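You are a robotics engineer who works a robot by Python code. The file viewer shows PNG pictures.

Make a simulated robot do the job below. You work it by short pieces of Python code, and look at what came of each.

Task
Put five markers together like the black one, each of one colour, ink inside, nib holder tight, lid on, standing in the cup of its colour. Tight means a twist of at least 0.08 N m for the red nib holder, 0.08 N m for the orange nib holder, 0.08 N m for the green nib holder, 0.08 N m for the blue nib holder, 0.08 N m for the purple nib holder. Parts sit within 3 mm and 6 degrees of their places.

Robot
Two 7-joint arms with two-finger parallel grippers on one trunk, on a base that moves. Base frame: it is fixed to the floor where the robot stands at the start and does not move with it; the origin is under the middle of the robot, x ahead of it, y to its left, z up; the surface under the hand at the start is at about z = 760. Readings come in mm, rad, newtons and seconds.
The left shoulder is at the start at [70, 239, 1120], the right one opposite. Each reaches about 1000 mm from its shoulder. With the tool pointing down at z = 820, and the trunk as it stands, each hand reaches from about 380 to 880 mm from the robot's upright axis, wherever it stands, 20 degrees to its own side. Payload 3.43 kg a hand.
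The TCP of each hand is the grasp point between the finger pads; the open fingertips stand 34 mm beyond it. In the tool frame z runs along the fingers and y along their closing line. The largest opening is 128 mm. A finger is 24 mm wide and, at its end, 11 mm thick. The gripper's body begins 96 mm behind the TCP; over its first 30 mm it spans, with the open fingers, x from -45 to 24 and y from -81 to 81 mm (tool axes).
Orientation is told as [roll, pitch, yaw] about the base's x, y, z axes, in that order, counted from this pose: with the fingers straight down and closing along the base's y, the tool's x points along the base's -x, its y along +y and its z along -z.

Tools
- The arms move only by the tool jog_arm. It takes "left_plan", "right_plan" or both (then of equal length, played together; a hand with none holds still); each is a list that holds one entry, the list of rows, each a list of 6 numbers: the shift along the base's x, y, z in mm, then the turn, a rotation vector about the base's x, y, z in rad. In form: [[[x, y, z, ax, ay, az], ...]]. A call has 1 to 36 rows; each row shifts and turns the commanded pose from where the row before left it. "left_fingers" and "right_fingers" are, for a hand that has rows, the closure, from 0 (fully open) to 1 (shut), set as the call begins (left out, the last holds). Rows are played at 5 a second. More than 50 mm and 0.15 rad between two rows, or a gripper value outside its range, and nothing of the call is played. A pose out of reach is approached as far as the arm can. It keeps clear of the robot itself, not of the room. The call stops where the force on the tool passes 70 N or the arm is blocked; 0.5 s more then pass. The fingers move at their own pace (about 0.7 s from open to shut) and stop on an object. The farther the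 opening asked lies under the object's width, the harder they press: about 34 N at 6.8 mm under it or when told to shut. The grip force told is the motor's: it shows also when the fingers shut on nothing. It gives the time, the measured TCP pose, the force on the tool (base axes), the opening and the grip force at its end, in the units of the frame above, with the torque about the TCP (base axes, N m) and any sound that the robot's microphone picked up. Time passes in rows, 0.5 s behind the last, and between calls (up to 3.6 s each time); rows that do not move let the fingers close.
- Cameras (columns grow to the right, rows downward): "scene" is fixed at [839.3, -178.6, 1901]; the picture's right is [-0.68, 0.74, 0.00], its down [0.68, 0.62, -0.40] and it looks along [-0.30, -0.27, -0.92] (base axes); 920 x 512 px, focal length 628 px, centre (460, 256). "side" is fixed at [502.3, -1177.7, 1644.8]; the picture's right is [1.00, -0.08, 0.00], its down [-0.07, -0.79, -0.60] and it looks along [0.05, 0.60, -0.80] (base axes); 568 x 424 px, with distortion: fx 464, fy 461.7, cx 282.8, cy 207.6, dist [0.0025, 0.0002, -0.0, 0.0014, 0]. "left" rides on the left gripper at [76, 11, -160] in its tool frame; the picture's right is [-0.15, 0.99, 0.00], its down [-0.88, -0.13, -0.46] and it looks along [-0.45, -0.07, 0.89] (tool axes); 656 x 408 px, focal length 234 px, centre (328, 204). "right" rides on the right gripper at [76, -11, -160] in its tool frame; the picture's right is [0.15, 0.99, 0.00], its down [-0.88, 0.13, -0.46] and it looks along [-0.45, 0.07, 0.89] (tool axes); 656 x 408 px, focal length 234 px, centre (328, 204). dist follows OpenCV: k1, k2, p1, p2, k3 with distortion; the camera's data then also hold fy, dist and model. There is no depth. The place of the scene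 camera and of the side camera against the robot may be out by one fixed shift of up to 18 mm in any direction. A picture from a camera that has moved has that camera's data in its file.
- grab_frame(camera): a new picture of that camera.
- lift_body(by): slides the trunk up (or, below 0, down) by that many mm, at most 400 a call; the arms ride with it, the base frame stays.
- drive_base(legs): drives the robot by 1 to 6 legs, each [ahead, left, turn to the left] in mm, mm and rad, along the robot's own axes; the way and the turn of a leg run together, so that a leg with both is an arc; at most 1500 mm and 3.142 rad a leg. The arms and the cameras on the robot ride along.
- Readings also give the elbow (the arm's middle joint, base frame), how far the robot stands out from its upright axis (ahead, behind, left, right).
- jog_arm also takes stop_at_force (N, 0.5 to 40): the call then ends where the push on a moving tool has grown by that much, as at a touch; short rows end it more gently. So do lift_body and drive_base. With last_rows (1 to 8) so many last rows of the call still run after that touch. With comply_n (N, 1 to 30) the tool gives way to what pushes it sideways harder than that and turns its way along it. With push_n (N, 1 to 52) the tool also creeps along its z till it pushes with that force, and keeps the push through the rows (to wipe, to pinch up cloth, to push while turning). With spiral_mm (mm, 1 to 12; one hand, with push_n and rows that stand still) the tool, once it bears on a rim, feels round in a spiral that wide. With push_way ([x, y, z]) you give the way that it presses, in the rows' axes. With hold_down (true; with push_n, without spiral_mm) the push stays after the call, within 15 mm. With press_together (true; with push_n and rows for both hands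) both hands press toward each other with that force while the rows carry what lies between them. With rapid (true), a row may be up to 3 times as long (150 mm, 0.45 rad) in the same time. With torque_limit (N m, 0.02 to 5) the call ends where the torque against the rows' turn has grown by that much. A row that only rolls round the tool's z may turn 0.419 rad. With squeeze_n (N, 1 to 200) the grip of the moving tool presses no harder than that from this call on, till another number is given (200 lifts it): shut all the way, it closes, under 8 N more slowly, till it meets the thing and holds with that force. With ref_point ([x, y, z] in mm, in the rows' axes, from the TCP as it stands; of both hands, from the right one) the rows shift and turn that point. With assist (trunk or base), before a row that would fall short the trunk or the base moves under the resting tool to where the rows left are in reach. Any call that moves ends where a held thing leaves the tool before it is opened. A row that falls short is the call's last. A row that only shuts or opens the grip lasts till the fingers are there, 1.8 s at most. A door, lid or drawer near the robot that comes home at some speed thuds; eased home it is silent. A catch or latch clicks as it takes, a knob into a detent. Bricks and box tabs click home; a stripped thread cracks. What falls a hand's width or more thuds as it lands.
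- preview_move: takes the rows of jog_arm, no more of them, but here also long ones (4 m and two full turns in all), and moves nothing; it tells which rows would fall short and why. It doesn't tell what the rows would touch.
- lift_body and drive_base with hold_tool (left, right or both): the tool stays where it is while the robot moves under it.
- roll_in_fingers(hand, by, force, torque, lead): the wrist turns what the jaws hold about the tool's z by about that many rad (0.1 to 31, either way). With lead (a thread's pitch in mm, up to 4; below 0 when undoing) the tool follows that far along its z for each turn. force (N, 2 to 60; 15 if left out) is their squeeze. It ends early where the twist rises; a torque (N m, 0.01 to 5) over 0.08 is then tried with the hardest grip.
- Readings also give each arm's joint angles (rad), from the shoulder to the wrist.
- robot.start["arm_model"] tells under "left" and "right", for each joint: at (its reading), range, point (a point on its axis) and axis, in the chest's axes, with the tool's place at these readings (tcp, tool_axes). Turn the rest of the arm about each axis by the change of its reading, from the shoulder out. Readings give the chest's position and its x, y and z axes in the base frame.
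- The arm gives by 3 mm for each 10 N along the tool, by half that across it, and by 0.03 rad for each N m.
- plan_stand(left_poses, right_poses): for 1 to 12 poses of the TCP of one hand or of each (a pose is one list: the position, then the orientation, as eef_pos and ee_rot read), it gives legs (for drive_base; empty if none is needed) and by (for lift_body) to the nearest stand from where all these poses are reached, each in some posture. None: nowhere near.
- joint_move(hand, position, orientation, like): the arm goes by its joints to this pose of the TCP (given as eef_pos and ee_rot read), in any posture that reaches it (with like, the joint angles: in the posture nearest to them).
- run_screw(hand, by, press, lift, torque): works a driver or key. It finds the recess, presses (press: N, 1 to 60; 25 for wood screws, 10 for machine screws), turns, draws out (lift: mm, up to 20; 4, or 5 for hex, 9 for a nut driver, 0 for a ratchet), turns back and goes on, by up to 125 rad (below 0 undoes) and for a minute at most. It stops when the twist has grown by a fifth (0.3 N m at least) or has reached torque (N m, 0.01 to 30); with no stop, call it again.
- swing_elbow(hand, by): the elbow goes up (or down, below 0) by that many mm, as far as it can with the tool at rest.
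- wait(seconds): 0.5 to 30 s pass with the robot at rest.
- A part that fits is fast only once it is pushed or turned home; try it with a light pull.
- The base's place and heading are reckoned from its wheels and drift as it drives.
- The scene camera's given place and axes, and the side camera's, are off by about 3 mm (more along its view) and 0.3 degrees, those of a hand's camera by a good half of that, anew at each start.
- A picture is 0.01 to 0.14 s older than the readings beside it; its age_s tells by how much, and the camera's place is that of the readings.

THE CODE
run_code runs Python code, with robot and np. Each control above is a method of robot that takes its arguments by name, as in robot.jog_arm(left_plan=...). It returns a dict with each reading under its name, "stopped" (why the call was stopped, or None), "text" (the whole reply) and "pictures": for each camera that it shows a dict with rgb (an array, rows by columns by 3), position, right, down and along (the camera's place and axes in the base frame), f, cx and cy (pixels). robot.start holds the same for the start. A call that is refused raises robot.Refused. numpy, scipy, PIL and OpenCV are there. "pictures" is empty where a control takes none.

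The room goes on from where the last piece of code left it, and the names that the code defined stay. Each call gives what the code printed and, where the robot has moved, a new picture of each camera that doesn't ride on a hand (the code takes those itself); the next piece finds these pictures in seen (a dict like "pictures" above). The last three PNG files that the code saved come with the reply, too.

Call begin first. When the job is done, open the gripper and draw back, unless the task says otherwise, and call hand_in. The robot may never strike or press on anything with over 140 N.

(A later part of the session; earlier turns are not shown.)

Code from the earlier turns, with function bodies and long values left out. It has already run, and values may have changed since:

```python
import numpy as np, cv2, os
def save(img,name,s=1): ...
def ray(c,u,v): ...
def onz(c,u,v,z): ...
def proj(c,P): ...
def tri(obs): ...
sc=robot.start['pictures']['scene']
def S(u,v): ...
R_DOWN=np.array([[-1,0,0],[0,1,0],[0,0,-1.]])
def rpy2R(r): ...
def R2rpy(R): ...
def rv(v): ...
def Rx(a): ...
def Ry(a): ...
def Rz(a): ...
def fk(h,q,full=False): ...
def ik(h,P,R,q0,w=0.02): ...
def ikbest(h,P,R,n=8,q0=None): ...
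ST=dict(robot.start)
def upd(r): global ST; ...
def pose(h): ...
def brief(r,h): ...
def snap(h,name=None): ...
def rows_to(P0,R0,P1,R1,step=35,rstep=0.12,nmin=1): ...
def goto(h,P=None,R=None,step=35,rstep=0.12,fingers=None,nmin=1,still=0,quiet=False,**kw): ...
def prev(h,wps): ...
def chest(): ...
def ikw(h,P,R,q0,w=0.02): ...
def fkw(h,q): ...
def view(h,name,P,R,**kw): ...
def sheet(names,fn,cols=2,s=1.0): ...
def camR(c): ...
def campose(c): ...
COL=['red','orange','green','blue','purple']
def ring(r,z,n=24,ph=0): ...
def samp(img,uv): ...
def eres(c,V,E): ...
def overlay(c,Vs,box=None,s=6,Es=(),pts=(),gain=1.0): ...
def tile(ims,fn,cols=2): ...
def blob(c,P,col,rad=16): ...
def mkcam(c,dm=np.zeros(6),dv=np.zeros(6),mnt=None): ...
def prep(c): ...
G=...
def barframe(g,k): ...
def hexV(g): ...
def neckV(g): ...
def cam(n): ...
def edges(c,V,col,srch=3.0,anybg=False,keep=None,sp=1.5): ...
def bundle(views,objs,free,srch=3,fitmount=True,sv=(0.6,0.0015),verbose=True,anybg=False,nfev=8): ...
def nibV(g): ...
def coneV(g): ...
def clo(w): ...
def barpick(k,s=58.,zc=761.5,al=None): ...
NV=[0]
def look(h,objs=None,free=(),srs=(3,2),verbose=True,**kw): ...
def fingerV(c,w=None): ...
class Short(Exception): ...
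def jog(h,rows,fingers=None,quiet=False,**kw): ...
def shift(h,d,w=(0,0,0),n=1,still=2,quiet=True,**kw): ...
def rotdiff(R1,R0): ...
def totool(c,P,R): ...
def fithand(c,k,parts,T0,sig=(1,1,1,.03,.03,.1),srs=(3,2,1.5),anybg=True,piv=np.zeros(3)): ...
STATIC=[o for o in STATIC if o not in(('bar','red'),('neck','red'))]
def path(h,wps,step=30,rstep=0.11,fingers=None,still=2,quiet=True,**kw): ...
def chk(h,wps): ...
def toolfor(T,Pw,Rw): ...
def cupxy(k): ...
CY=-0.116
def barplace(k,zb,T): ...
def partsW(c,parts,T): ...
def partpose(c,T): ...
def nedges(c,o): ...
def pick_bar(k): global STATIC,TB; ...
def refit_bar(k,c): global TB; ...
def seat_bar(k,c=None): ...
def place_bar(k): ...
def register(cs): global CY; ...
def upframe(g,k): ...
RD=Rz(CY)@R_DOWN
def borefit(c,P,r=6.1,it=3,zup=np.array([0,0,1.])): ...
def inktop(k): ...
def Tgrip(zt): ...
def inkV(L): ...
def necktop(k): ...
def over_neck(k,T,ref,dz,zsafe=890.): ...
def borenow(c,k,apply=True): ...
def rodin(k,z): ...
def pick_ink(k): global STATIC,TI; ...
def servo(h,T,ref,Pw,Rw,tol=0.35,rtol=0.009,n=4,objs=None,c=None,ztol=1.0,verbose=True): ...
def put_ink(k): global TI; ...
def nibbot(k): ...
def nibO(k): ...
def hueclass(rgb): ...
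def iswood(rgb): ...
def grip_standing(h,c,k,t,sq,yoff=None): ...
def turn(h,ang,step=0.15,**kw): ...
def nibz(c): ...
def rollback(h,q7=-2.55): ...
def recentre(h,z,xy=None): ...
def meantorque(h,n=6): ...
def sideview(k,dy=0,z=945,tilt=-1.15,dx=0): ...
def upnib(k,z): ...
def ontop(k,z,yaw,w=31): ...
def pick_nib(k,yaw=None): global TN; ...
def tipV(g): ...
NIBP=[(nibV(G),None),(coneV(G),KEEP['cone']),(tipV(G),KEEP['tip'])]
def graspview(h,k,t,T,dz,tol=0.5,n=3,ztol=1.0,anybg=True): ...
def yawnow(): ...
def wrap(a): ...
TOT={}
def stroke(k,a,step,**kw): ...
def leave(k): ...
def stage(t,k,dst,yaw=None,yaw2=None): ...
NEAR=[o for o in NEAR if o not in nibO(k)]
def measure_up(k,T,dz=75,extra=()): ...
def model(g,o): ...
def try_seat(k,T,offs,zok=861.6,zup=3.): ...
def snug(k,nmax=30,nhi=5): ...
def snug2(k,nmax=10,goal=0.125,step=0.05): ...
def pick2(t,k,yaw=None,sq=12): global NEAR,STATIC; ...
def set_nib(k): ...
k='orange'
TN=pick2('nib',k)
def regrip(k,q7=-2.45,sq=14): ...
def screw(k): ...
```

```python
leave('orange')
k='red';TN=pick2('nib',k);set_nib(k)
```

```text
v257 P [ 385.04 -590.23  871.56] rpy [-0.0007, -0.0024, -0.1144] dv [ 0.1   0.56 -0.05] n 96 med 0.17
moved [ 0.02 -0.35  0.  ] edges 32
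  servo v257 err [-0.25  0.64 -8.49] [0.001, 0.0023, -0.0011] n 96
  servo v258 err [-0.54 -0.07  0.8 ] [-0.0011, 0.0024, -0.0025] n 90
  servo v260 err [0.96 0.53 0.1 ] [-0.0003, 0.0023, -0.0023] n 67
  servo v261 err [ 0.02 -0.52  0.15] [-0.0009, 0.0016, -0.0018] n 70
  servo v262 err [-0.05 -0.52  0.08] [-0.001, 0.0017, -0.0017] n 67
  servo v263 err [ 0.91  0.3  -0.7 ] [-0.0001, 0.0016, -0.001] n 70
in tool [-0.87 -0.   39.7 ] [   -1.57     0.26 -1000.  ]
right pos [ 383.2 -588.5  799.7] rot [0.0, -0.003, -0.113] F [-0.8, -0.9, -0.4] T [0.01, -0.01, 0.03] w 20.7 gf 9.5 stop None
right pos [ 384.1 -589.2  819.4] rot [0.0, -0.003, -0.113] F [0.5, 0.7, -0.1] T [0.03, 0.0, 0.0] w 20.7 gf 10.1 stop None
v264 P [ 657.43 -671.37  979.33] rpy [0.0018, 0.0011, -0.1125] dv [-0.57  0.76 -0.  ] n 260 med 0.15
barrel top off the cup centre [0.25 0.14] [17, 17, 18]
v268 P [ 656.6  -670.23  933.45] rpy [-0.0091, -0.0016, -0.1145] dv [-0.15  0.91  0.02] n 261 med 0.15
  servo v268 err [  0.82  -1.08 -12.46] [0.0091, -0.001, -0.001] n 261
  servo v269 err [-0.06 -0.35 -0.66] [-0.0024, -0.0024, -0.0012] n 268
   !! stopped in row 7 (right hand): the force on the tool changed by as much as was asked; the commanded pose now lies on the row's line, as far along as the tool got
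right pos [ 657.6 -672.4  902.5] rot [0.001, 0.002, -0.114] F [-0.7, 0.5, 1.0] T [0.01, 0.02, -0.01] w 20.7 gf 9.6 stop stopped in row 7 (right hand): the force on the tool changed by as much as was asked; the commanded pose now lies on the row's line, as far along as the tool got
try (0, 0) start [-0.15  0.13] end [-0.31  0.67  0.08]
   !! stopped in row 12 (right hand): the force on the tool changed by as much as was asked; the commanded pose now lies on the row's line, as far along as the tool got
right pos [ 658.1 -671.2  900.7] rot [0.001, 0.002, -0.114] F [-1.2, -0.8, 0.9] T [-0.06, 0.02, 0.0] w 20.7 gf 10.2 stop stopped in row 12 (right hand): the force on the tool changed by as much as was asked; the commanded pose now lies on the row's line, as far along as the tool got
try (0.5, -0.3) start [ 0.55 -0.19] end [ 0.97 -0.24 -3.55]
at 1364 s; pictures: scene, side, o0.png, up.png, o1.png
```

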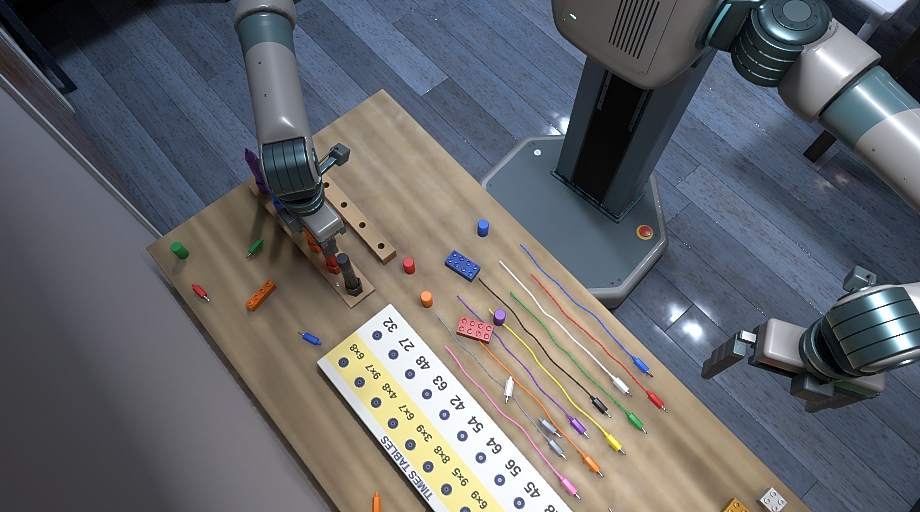

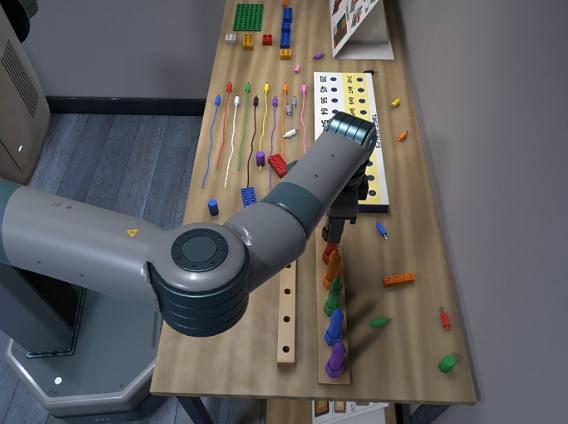

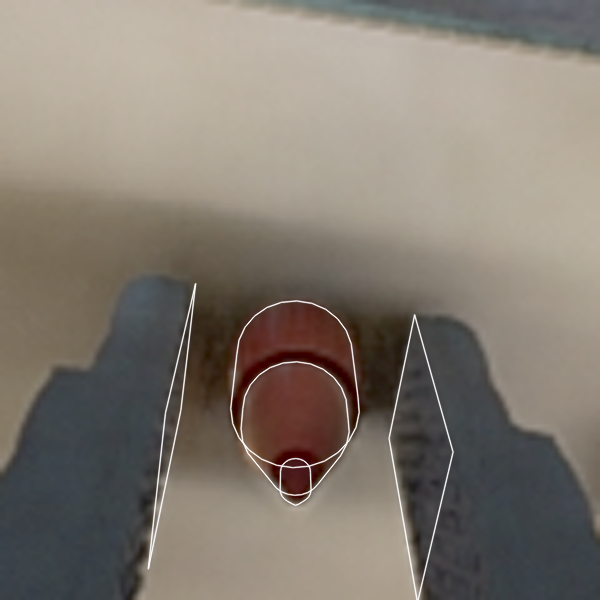

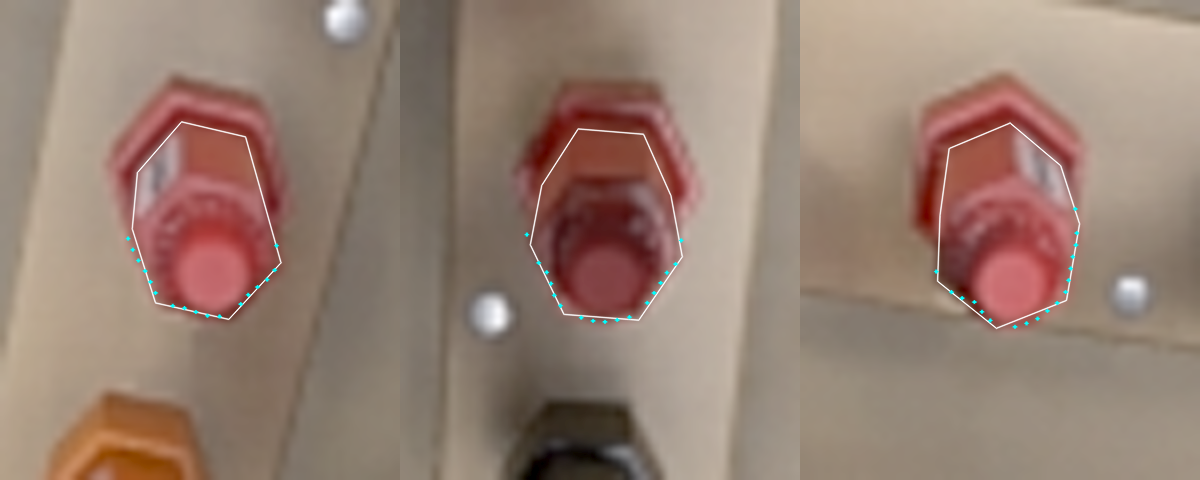

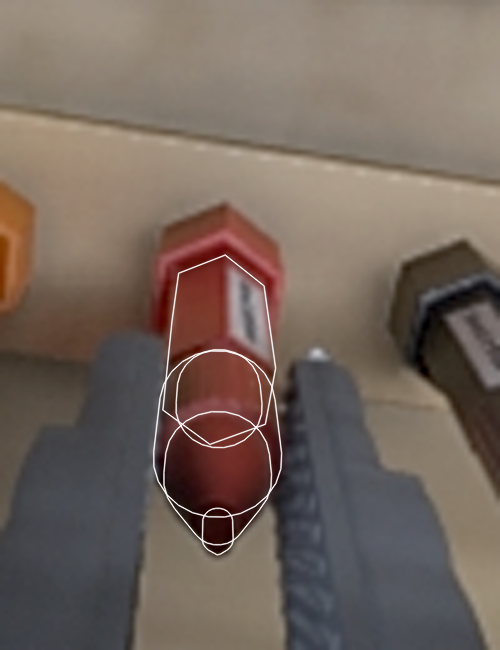

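```python
screw(k);snug2(k,12,goal=0.122,step=0.07)
```

```text
turned 1.41 total 1.41 z 900.1 F [0.9, 0.2, 3.3] Tz 0.01
   recentre [0.65 0.64 0.45] [0.0124, -0.0012, 0.0]
  turned 4.90 total 6.32 z 896.7 F [-0.8, 0.6, 2.5] Tz 0.01
   recentre [-0.04  0.04  2.46] [-0.0069, -0.0047, -0.0]
  turned 4.90 total 11.22 z 893.9 F [0.6, 0.8, 2.9] Tz 0.00
   recentre [0.36 0.51 2.21] [-0.0008, 0.0019, 0.0]
  turned 4.90 total 16.12 z 894.4 F [0.4, 0.8, 2.3] Tz 0.03
   recentre [-0.28 -0.07  1.24] [-0.0048, 0.0056, 0.0]
  turned 2.13 total 18.25 z 893.9 F [-1.6, -0.9, 4.4] Tz 0.00
  turned 0.07 total 18.32 z 893.9 F [-1.1, 1.0, 2.1] Tz 0.07
      twist 0.046 [0.07, 0.04, 0.04, 0.05, 0.03]
  turned 0.06 total 18.39 z 893.8 F [-1.1, 0.2, 3.0] Tz 0.02
      twist 0.014 [0.02, 0.02, 0.01, 0.01, 0.01]
  turned 0.07 total 18.46 z 893.8 F [-0.5, 0.6, 2.7] Tz 0.04
      twist 0.034 [0.04, 0.06, 0.03, 0.05, -0.01]
  turned 0.06 total 18.52 z 893.8 F [-2.5, 0.9, 2.4] Tz 0.08
      twist 0.058 [0.08, 0.06, 0.04, 0.08, 0.03]
  turned 0.08 total 18.60 z 893.8 F [-0.4, -0.3, 2.8] Tz 0.09
      twist 0.068 [0.09, 0.07, 0.05, 0.07, 0.06]
  turned 0.07 total 18.67 z 893.7 F [-2.9, 1.5, 1.2] Tz 0.08
      twist 0.084 [0.08, 0.07, 0.09, 0.12, 0.06]
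  turned 0.07 total 18.73 z 893.6 F [-2.2, 0.0, 1.7] Tz 0.08
      twist 0.108 [0.08, 0.12, 0.14, 0.08, 0.12]
  turned 0.07 total 18.80 z 893.6 F [-0.5, 0.4, 1.9] Tz 0.10
      twist 0.106 [0.1, 0.13, 0.1, 0.09, 0.11]
  turned 0.07 total 18.87 z 893.5 F [-0.1, 0.9, 2.3] Tz 0.08
      twist 0.084 [0.08, 0.11, 0.09, 0.06, 0.08]
  turned 0.07 total 18.94 z 893.4 F [1.3, 1.5, 2.0] Tz 0.07
      twist 0.080 [0.07, 0.07, 0.07, 0.11, 0.08]
  turned 0.07 total 19.01 z 893.3 F [-0.1, -0.2, 1.6] Tz 0.06
      twist 0.060 [0.06, 0.05, 0.07, 0.06, 0.06]
  turned 0.07 total 19.08 z 893.3 F [1.0, 0.6, 2.3] Tz 0.07
      twist 0.088 [0.07, 0.08, 0.07, 0.11, 0.11]
at 1471 s; pictures: scene, side
```

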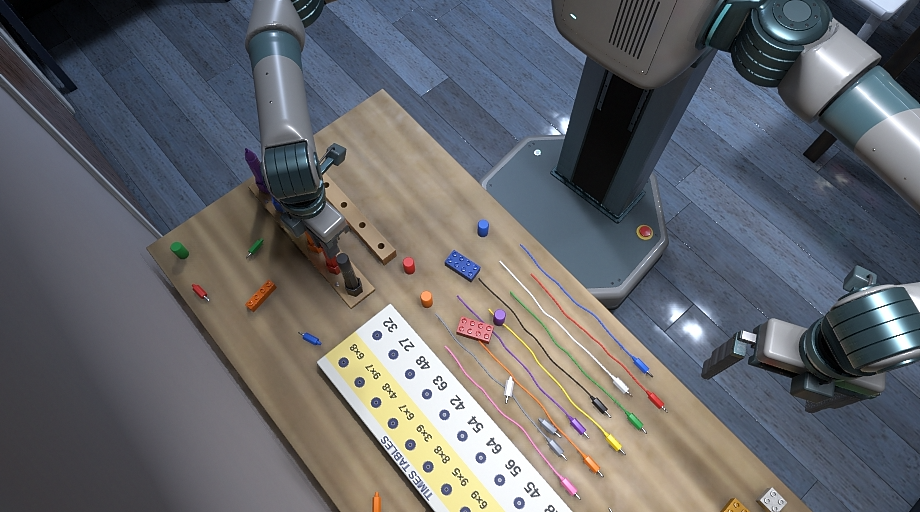

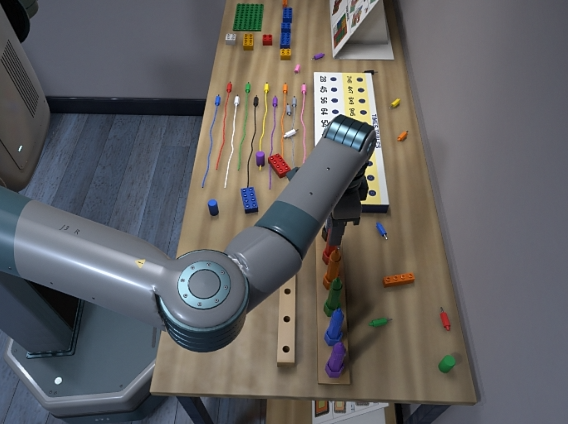

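```python
print(ST['right_gripper_force'],ST['right_grip_width'],ST['right_joint angles'],[k_ for k_ in ST if k_ not in robot.start and 'stopped' not in k_])
c=look('right');cb=cam('v%d'%(NV[0]-1));print(R2rpy(cb['Rt']),R2rpy(c['Rt']))
G['upx'+k],G['upy'+k]=cupxy(k)
O=[('up',k),('cup',k),('upnib',k),('uptip',k)]
tile([overlay(c,[model(G,o) for o in O],box=[290,125,370,220],s=9,gain=1.5),overlay(c,[],box=[290,125,370,220],s=9,gain=1.5)],'o1.png',2)
meantorque('right',6)
```

```text
15.0 20.8 [1.412, 0.49, -1.484, 1.461, 1.428, -1.571, 0.962] ["left joints allow a turn about the tool's z of", "right joints allow a turn about the tool's z of", 'right hand out of reach, approached as far as the arm can', 'left_mean force', 'right_mean force', 'the right tool went since the first touch']
v279 P [ 658.28 -672.1   893.22] rpy [-0.0071, 0.0045, 0.0003] dv [-0.55  0.63  0.29] n 297 med 0.16
[-0.01  0.    2.97] [-0.01  0.    0.  ]
   torque z [0.07 0.07 0.05 0.06 0.07 0.06] mean [0.078, -0.028, 0.063] F [1.07 1.02 2.53]
at 1474 s; pictures: scene, side, o1.png
```

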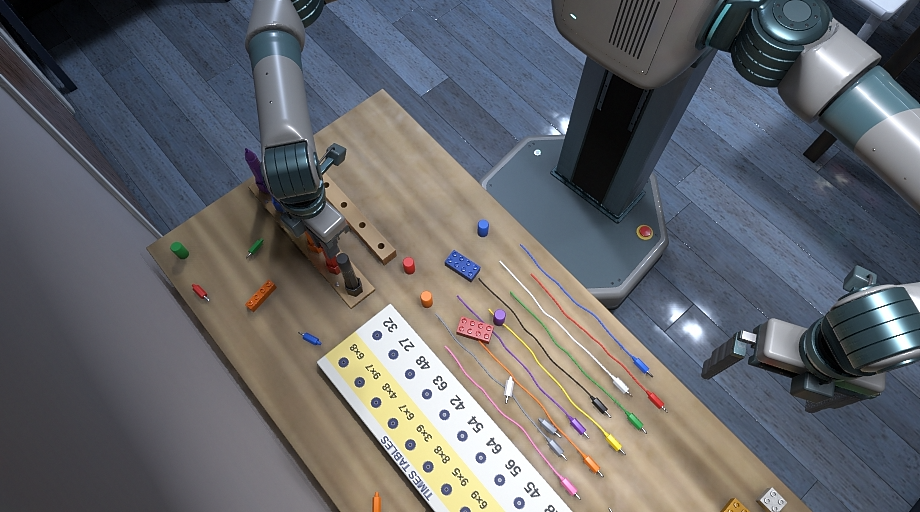

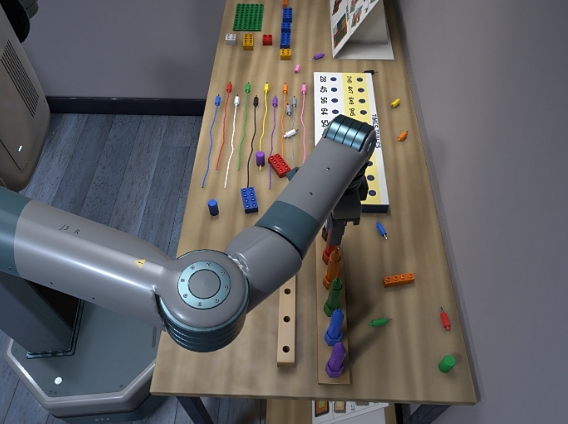

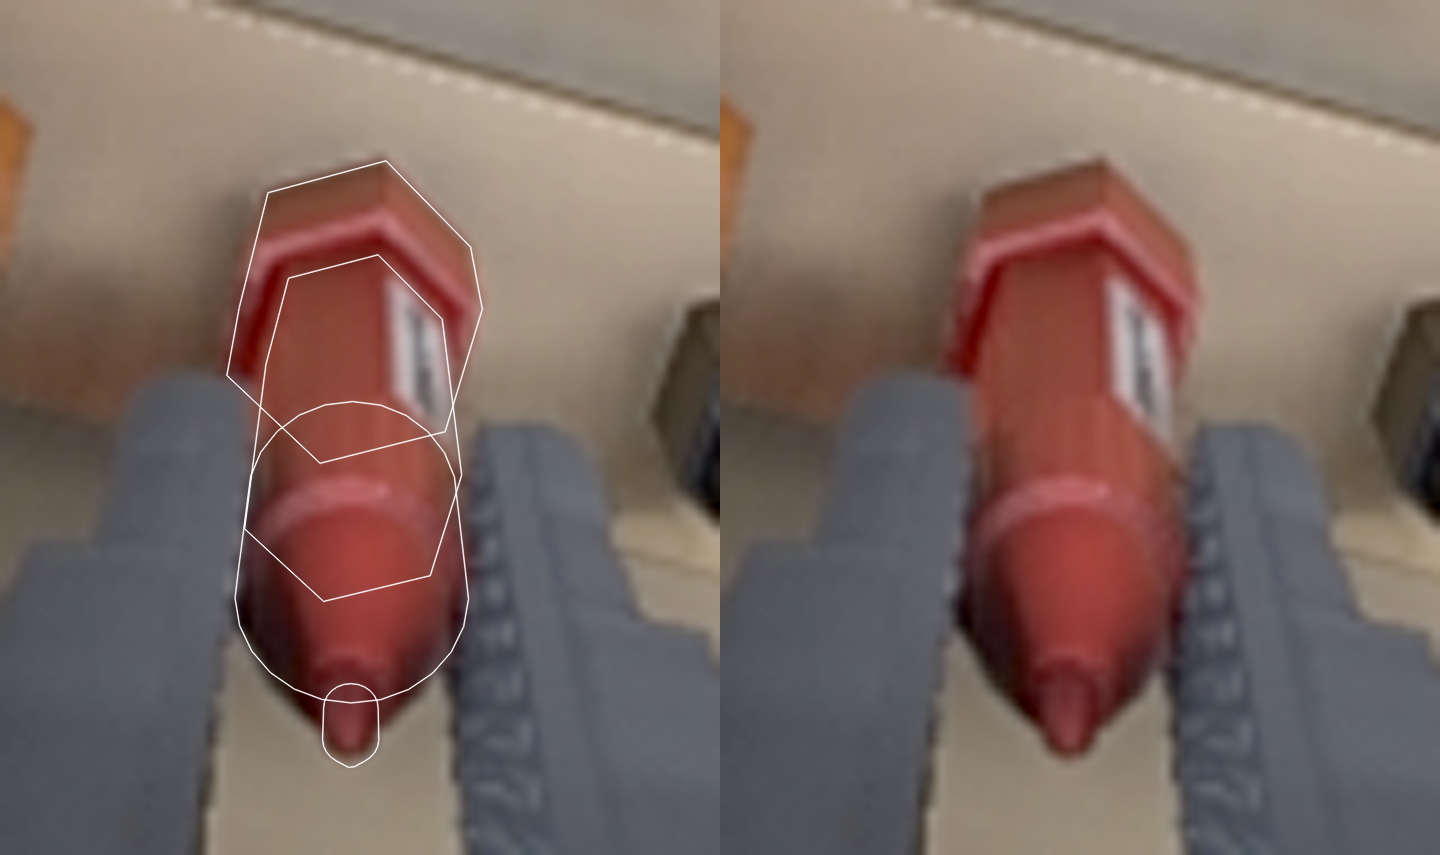

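```python
rollback('right',0.3);recentre('right',894.)
meantorque('right',5)
jog('right',[[0]*6]*7,fingers=1,squeeze_n=20)
meantorque('right',5)
r=stroke(k,0.2,0.01,push_n=2,torque_limit=0.12)
meantorque('right',5)
```

```text
recentre [-0.01  0.85  1.13] [0.0069, 0.0018, 0.0]
   torque z [-0.01  0.01  0.    0.03  0.02] mean [-0.002, 0.01, 0.01] F [ 0.16 -0.14  0.  ]
right pos [ 658.7 -672.6  892.8] rot [-0.006, 0.005, 0.658] F [-0.3, -0.2, 0.6] T [0.0, 0.03, 0.02] w 20.7 gf 19.1 stop None
   torque z [0.01 0.   0.   0.01 0.  ] mean [-0.016, 0.03, 0.004] F [-0.64  0.04  0.24]
   !! stopped in row 13 (right hand): the torque grew by the amount asked; the commanded pose is now the measured one
right pos [ 659.  -672.8  892.5] rot [-0.004, 0.009, 0.546] F [-1.1, -0.2, 0.4] T [0.03, 0.02, 0.07] w 20.6 gf 17.8 stop stopped in row 13 (right hand): the torque grew by the amount asked; the commanded pose is now the measured one
  turned 0.11 total 19.19 z 892.5 F [-1.1, -0.2, 0.4] Tz 0.07
   torque z [0.09 0.08 0.1  0.12 0.11] mean [0.02, 0.036, 0.1] F [-0.5 -0.4  0.1]
at 1491 s; pictures: scene, side
```

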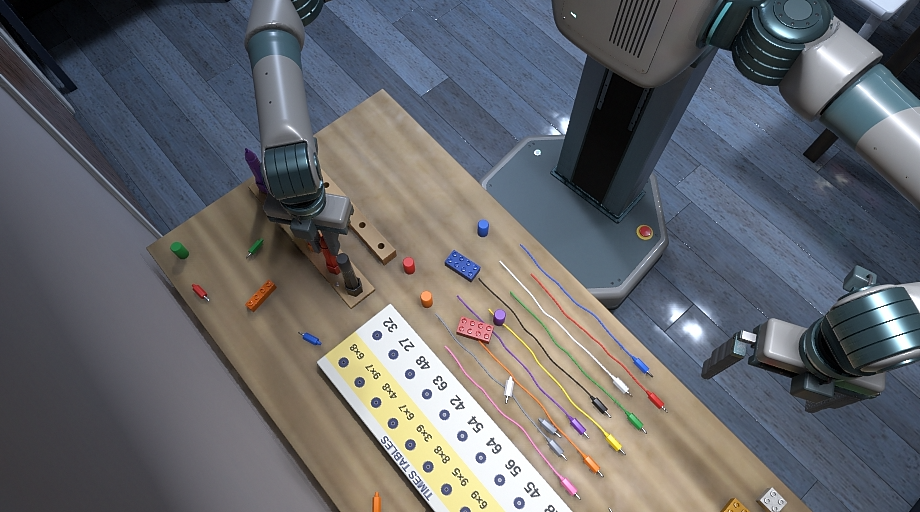

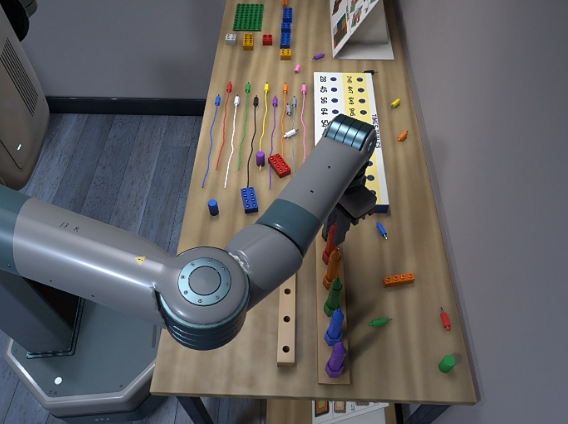

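```python
snug2(k,3,goal=0.115,step=0.025)
```

```text
turned 0.03 total 19.22 z 892.5 F [0.7, -0.8, 2.1] Tz 0.12
      twist 0.116 [0.12, 0.12, 0.11, 0.13, 0.1]
at 1494 s; pictures: scene, side
```

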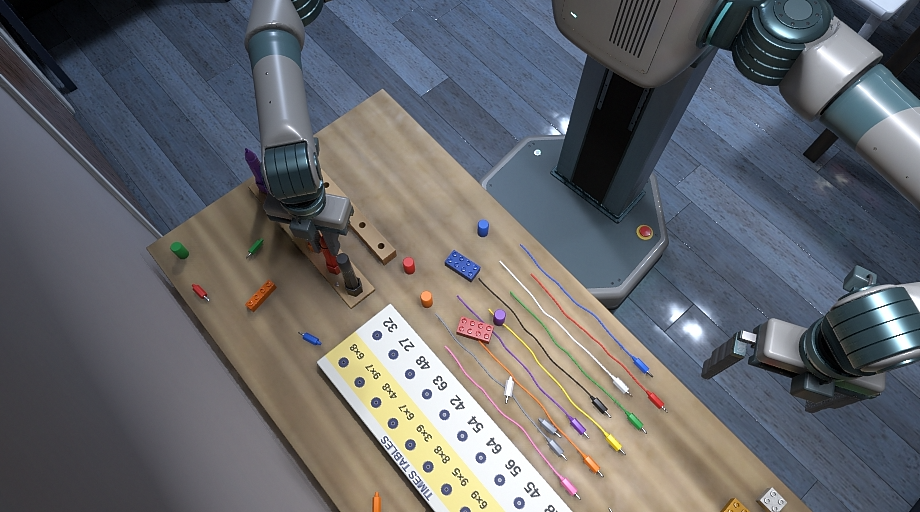

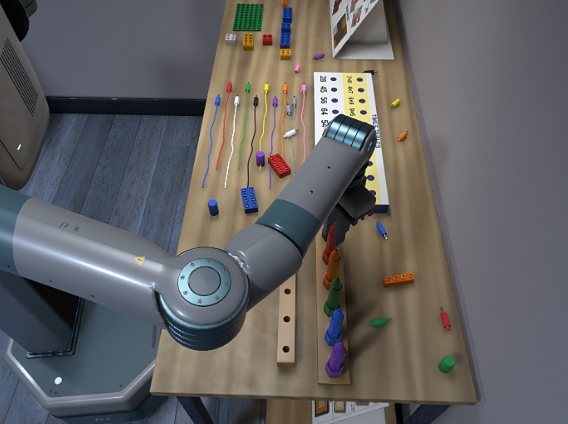

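```python
leave('red')
for k_ in COL: G['upx'+k_],G['upy'+k_]=cupxy(k_)
c1=sideview('green',z=955,dy=20)
save(overlay(c1,[],box=[60,0,600,200],s=3,gain=1.4),'o1.png')
save(overlay(c1,[model(G,(t,k_)) for k_ in COL for t in('upnib','upcone','uptip')]+[np.vstack([ring(10.5,879),ring(10.5,915)])+[*(2*cupxy('red')-cupxy('orange')),0]],box=[60,0,600,200],s=3,gain=1.4),'o2.png')
```

```text
v281 P [ 642.96 -770.5   956.27] rpy [0.0045, -1.1485, -0.122] dv [-0.34  1.    0.04] n 50 med 0.13
at 1501 s; pictures: scene, side, o1.png, o2.png
```

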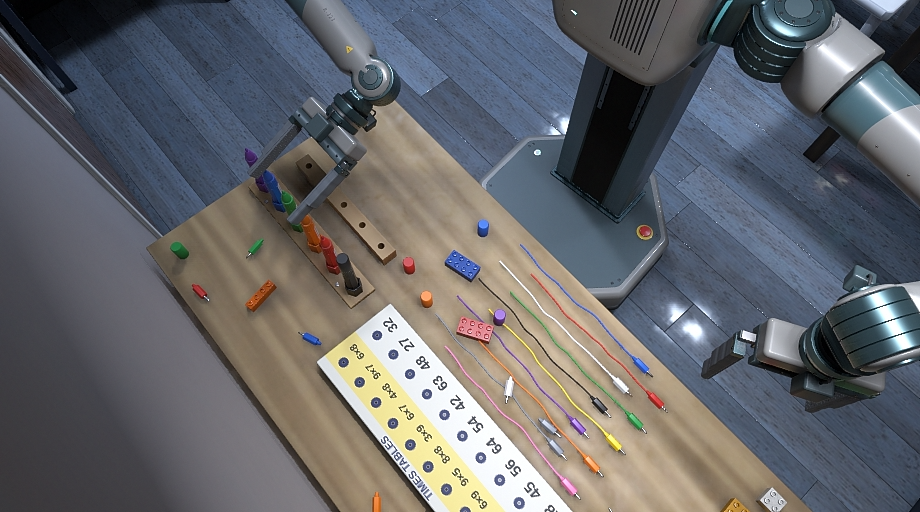

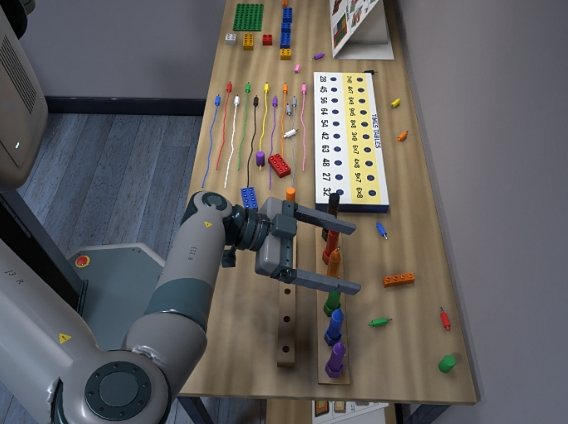

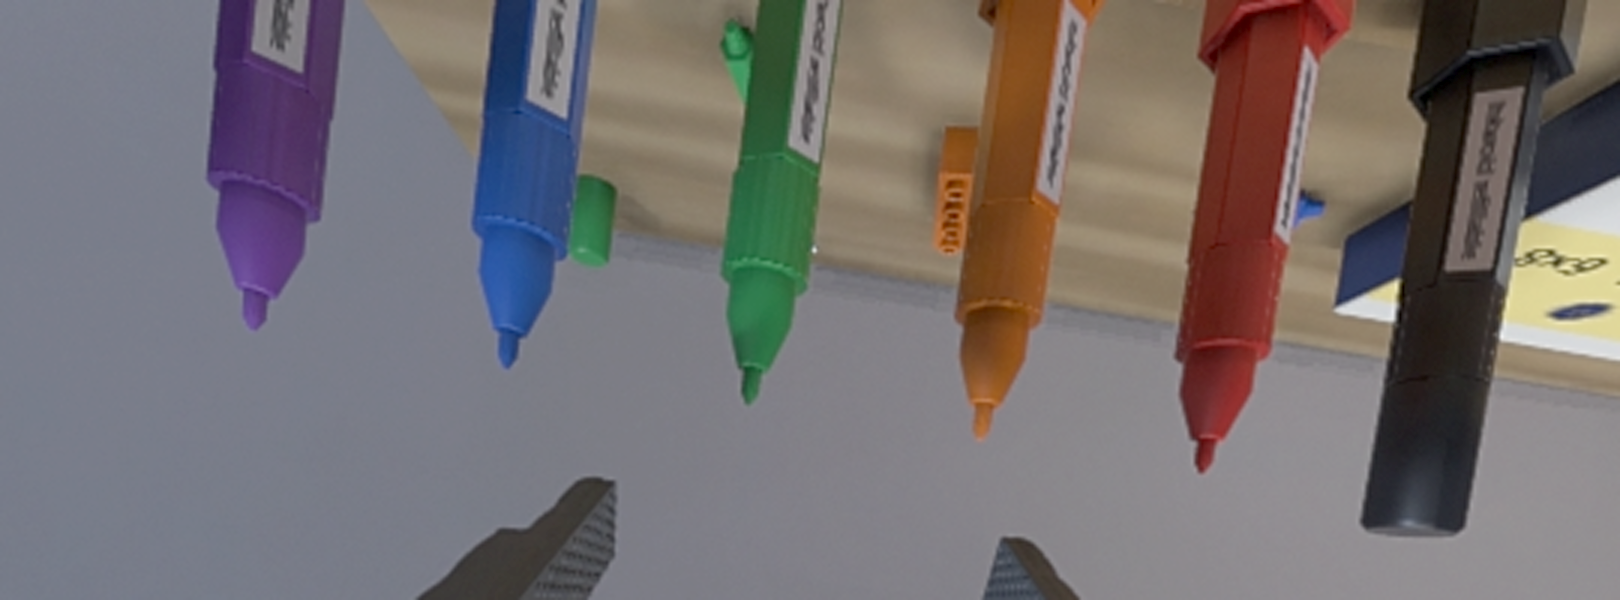

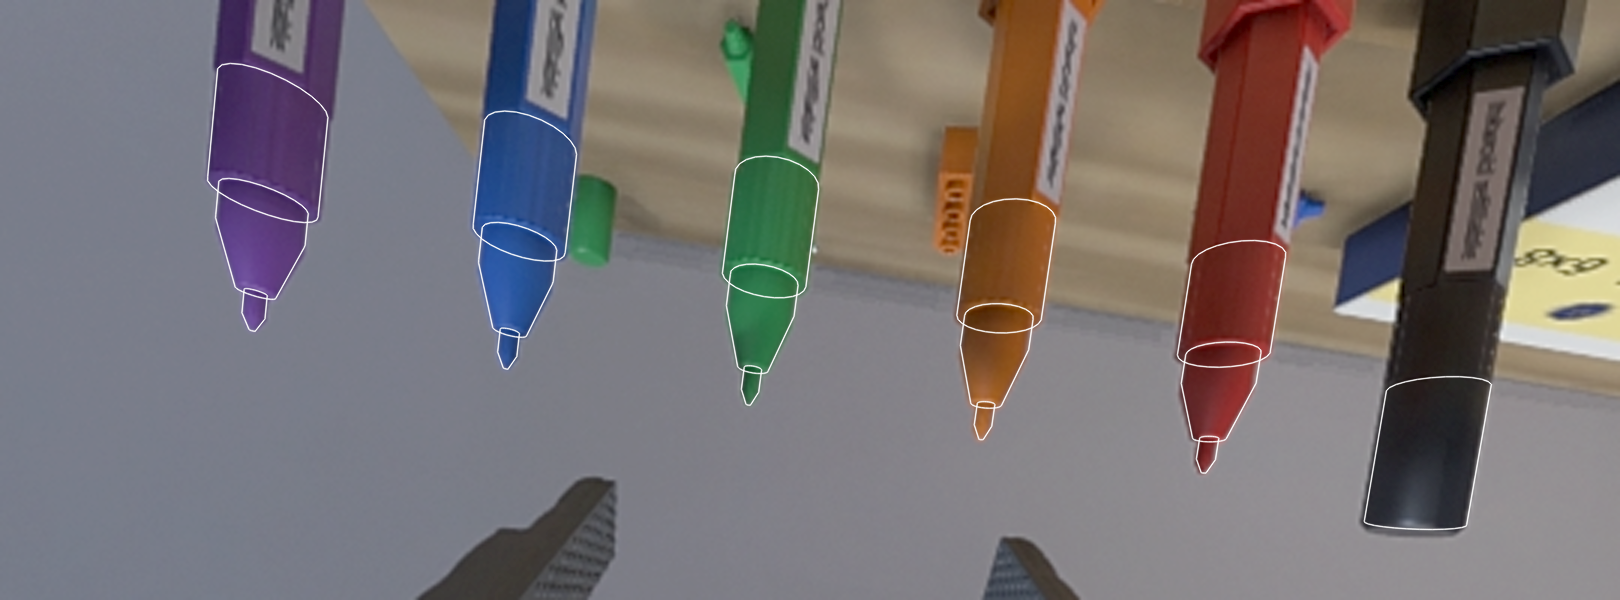

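```python
off=np.array([*cupxy('red'),0])-np.array([651.3,-680.1,0])+[0,-3.5,0]
print('red brick',[np.round(onz(sc,*S(u,v),779)+[6,3,0]).tolist() for u,v in [(817,632),(830,592),(910,611),(897,657)]])
ZL=878.8
def lidV(): return np.vstack([ring(G['lidr'],0),ring(G['lidr'],G['lidh'])])
def measure_top(k,T):
    G['upx'+k],G['upy'+k]=cupxy(k);ns=[];z=945+T[0][2]
    for yaw in(CY-1.5,CY+1.5,CY):
        R=Rz(yaw)@R_DOWN;P=np.array([*cupxy(k),z])-R[:,0]*8
        goto('right',P,R,rstep=0.14,still=2,quiet=True);ns.append(look('right',verbose=False)['name'])
    O=[('upnib',k),('upcone',k),('uptip',k)]
    for sr in(3,2,1.5): Es=bundle(ns,STATIC+O,['upx'+k,'upy'+k],sr,fitmount=False,verbose=False)
    print('marker top off the cup centre',necktop(k)[:2]-cupxy(k),[sum(len(E[0]) for o,E in Es[n] if o in O) for n in ns])
    ims=[]
    for n in ns:
        uv=proj(cam(n),[*cupxy(k),880]);ims.append(overlay(cam(n),[model(G,o) for o in O],box=[uv[0]-25,uv[1]-30,uv[0]+25,uv[1]+30],s=7,gain=1.5,Es=[E for o,E in Es[n] if o in O]))
    tile(ims,'up.png',3)
    assert np.linalg.norm(necktop(k)[:2]-cupxy(k))<2.0
def axisat(k,z):
    P,R=upframe(G,k);return P+R[:,2]*(z-P[2])/R[2,2]
def lid_over(k):
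    P0,R0=pose('right');z=945+TL[0][2]
    wps=[((P0[0],P0[1],z),R0),((*cupxy(k),z),RD)]
    chk('right',wps);path('right',wps)
    measure_top(k,TL)
    c=servo('right',TL,(0,0,0),axisat(k,890)+[0,0,25],Rz(CY),tol=0.7,n=3)
    save(overlay(c,partsW(c,[(lidV(),None)],TL)+[model(G,(t,k)) for t in('upnib','upcone','uptip')],box=[285,100,385,230],s=5,gain=1.5),'o1.png')
    return c
k='red';TL=pick2('lid',k,yaw=CY+1.57,sq=25);c=lid_over(k)
```

```text
red brick [[601.0, -408.0, 779.0], [571.0, -422.0, 779.0], [542.0, -368.0, 779.0], [575.0, -351.0, 779.0]]
v282 P [ 564.46 -566.16  850.91] rpy [0.0056, -0.0021, 1.4556] dv [0.13 0.19 0.04] n 192 med 0.12
moved [0.01 0.41 0.  ] edges 34
  servo v282 err [-2.16 -0.88 -8.84] [-0.0027, -0.0053, -0.0011] n 192
  servo v283 err [0.62 1.17 0.63] [-0.0027, -0.0046, -0.0003] n 193
  servo v284 err [0.46 0.92 0.42] [-0.0026, -0.0044, -0.0006] n 197
  servo v286 err [ 0.63 -0.43  0.64] [-0.0013, -0.0047, -0.0002] n 183
  servo v287 err [-0.16  0.07 -0.22] [-0.0025, -0.0042, -0.0003] n 186
in tool [-0.05 -0.24 46.22] [  -2.      4.51 -999.99]
right pos [ 562.8 -567.3  805.8] rot [0.007, 0.001, 1.454] F [0.3, -0.1, -0.3] T [0.01, -0.02, 0.0] w 20.9 gf 22.3 stop None
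right pos [ 561.8 -566.7  826.9] rot [0.007, 0.001, 1.454] F [-0.3, -0.1, -0.1] T [0.01, 0.0, 0.0] w 20.9 gf 23.1 stop None
marker top off the cup centre [-0.21  0.44] [18, 16, 19]
  servo v291 err [ -7.47   2.64 -28.33] [0.0039, -0.0049, -0.0028] n 218
  servo v292 err [0.27 0.43 0.15] [0.0037, -0.0046, -0.0042] n 232
at 1533 s; pictures: scene, side, o0.png, up.png, o1.png
```

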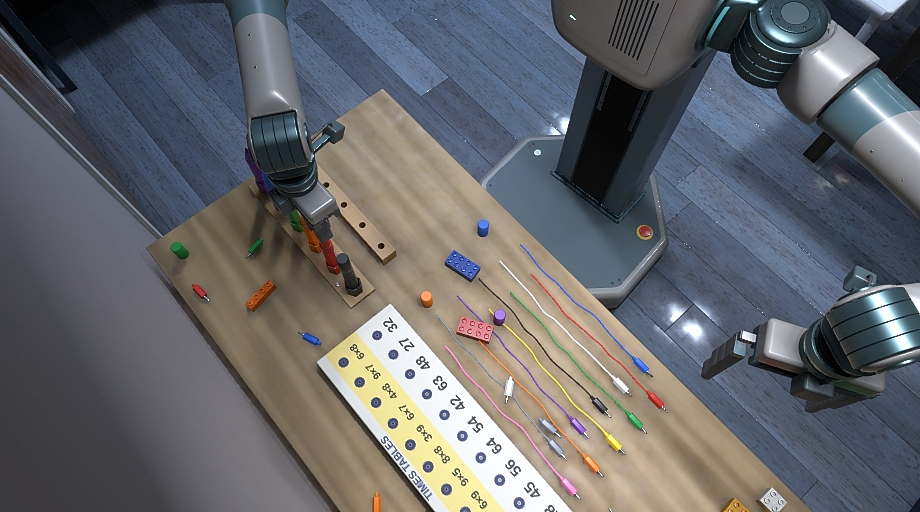

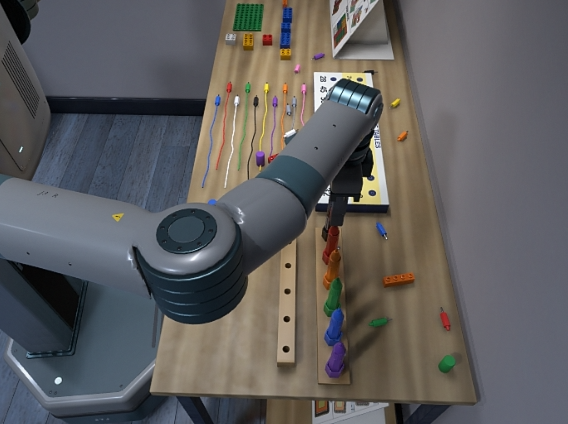

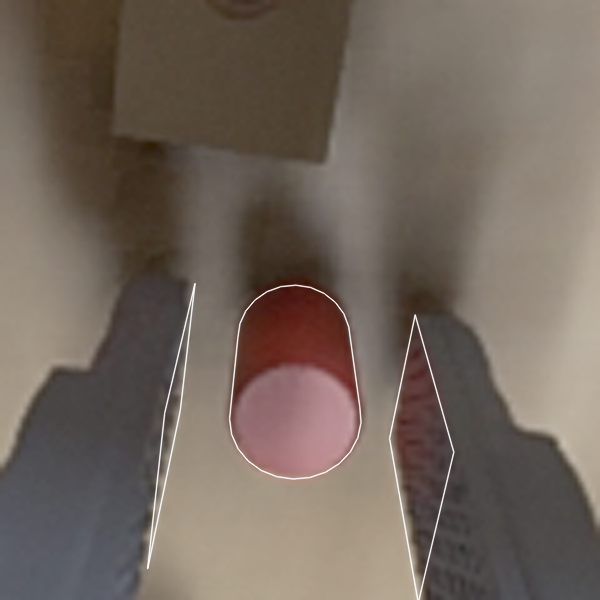

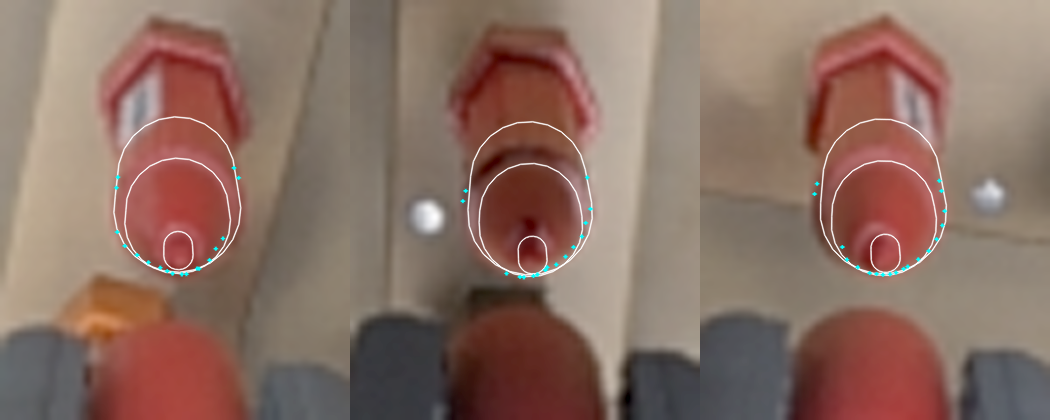

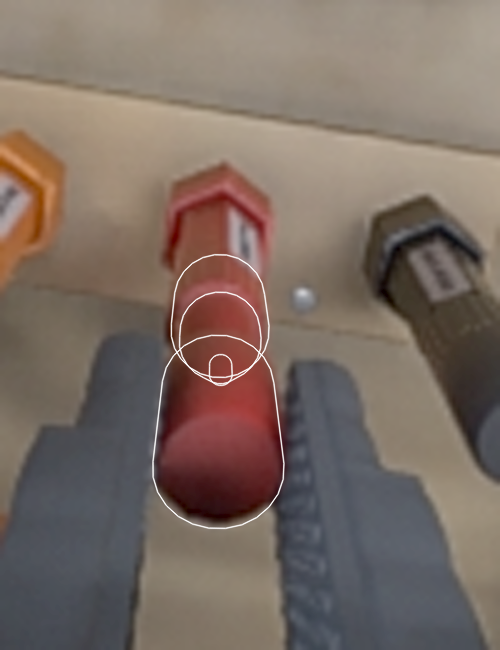

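```python
def lidz(c):
    p,Rr=partpose(c,TL);print('   lid bottom above seat %.1f'%(p[2]-ZL),'off',p[:2]-axisat(k,p[2])[:2]);return p[2]-ZL
r=shift('right',(0,0,-22),n=8,still=2,stop_at_force=2.5);assert not r['stopped']
c=servo('right',TL,(0,0,0),axisat(k,892),Rz(CY),tol=0.4,n=3)
r=shift('right',(0,0,-16),n=16,still=0,stop_at_force=3)
c=look('right');lidz(c)
```

```text
servo v293 err [-0.23  0.29 -0.97] [0.0046, -0.0041, -0.0044] n 230
   !! heard: snap | stopped in row 16 (right hand): the force on the tool changed by as much as was asked; the commanded pose now lies on the row's line, as far along as the tool got
right pos [ 659.  -672.4  925.4] rot [-0.003, 0.001, -0.112] F [1.3, 0.4, 0.6] T [0.02, -0.04, -0.04] w 20.8 gf 22.9 stop stopped in row 16 (right hand): the force on the tool changed by as much as was asked; the commanded pose now lies on the row's line, as far along as the tool got
v294 P [ 658.59 -671.52  925.52] rpy [-0.0046, 0.0013, -0.1113] dv [ 0.19  1.08 -0.04] n 232 med 0.15
   lid bottom above seat 0.5 off [ 0.76 -0.35]
at 1539 s; pictures: scene, side
```

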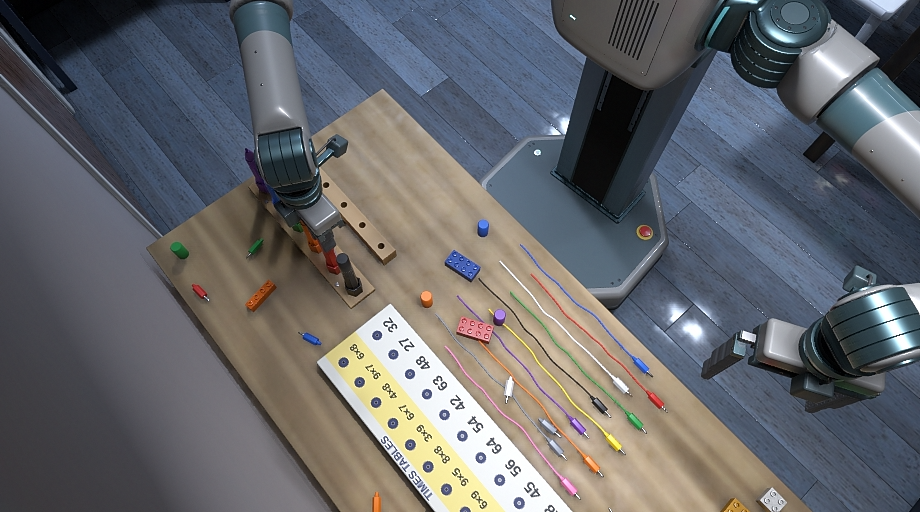

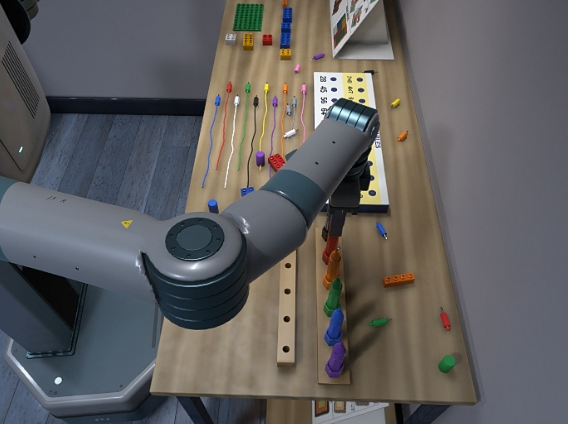

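```python
def lid_finish(k):
    r=jog('right',[[0]*6]*10,push_n=10)
    c=look('right',verbose=False);z=lidz(c)
    assert z<1.5
    r=shift('right',(0,0,2.5),still=1)
    jog('right',[[0]*6]*4,fingers=clo(36),quiet=True)
    shift('right',(0,0,60),n=3)
def lid_on(k):
    r=shift('right',(0,0,-22),n=8,still=2,stop_at_force=2.5);assert not r['stopped']
    c=servo('right',TL,(0,0,0),axisat(k,892),Rz(CY),tol=0.4,n=3)
    r=shift('right',(0,0,-17),n=17,still=0,stop_at_force=3)
    c=look('right');z=lidz(c);print('SNAP' if 'snap' in r['text'] else 'no snap yet')
    assert z<3
    lid_finish(k)
lid_finish('red')
k='orange';TL=pick2('lid',k,sq=25);c=lid_over(k);lid_on(k)
```

```text
right pos [ 658.6 -672.1  925.1] rot [-0.003, -0.002, -0.111] F [1.0, -0.8, 10.1] T [-0.04, -0.02, -0.01] w 20.8 gf 22.5 stop None
   lid bottom above seat 0.0 off [ 0.5  -0.05]
v296 P [ 591.36 -495.42  848.57] rpy [-0.0048, 0.004, -0.1203] dv [-0.17  0.81 -0.12] n 294 med 0.2
moved [0.33 0.11 0.  ] edges 32
  servo v296 err [-1.35  1.26 -6.51] [0.0043, -0.0046, 0.0047] n 294
  servo v297 err [ 0.49 -0.22 -0.92] [0.0048, -0.004, 0.0055] n 299
  servo v299 err [-0.38 -0.34  0.79] [0.0041, -0.0037, 0.0055] n 279
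  servo v300 err [ 0.29 -0.    0.87] [0.0047, -0.004, 0.0054] n 280
in tool [-0.28 -0.37 45.13] [   3.41   -5.09 -999.98]
right pos [ 589.7 -493.6  806.6] rot [-0.003, 0.006, -0.121] F [0.2, 0.3, -0.6] T [-0.01, 0.02, -0.04] w 20.7 gf 20.8 stop None
right pos [ 588.  -493.9  826. ] rot [-0.003, 0.006, -0.121] F [-0.6, -1.0, -0.4] T [0.0, 0.01, 0.0] w 20.7 gf 21.0 stop None
marker top off the cup centre [0.12 0.41] [18, 10, 19]
  servo v304 err [ -7.36   2.23 -30.82] [0.0025, 0.005, -0.0084] n 170
  servo v305 err [0.97 1.51 0.23] [0.0045, 0.0034, 0.0016] n 173
  servo v306 err [-0.42  0.16  0.19] [0.0043, 0.0033, 0.0008] n 173
  servo v307 err [-0.75 -0.56 -0.33] [0.005, 0.0036, 0.0012] n 178
  servo v308 err [-0.13 -0.01 -0.48] [0.0048, 0.0029, 0.0009] n 167
   !! heard: snap | stopped in row 16 (right hand): the force on the tool changed by as much as was asked; the commanded pose now lies on the row's line, as far along as the tool got
right pos [ 650.8 -732.   924.5] rot [-0.004, 0.006, -0.118] F [-0.8, -1.3, 0.7] T [-0.12, 0.04, -0.01] w 20.7 gf 21.1 stop stopped in row 16 (right hand): the force on the tool changed by as much as was asked; the commanded pose now lies on the row's line, as far along as the tool got
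v309 P [ 651.39 -731.17  924.79] rpy [-0.0034, 0.0068, -0.116] dv [0.22 1.03 0.28] n 176 med 0.17
   lid bottom above seat 0.9 off [ 0.34 -0.09]
SNAP
right pos [ 650.5 -731.6  924.2] rot [-0.002, 0.002, -0.117] F [-1.4, -0.8, 9.0] T [-0.13, 0.08, 0.01] w 20.7 gf 20.7 stop None
   lid bottom above seat 0.6 off [0.11 0.22]
at 1584 s; pictures: scene, side, o0.png, up.png, o1.png
```

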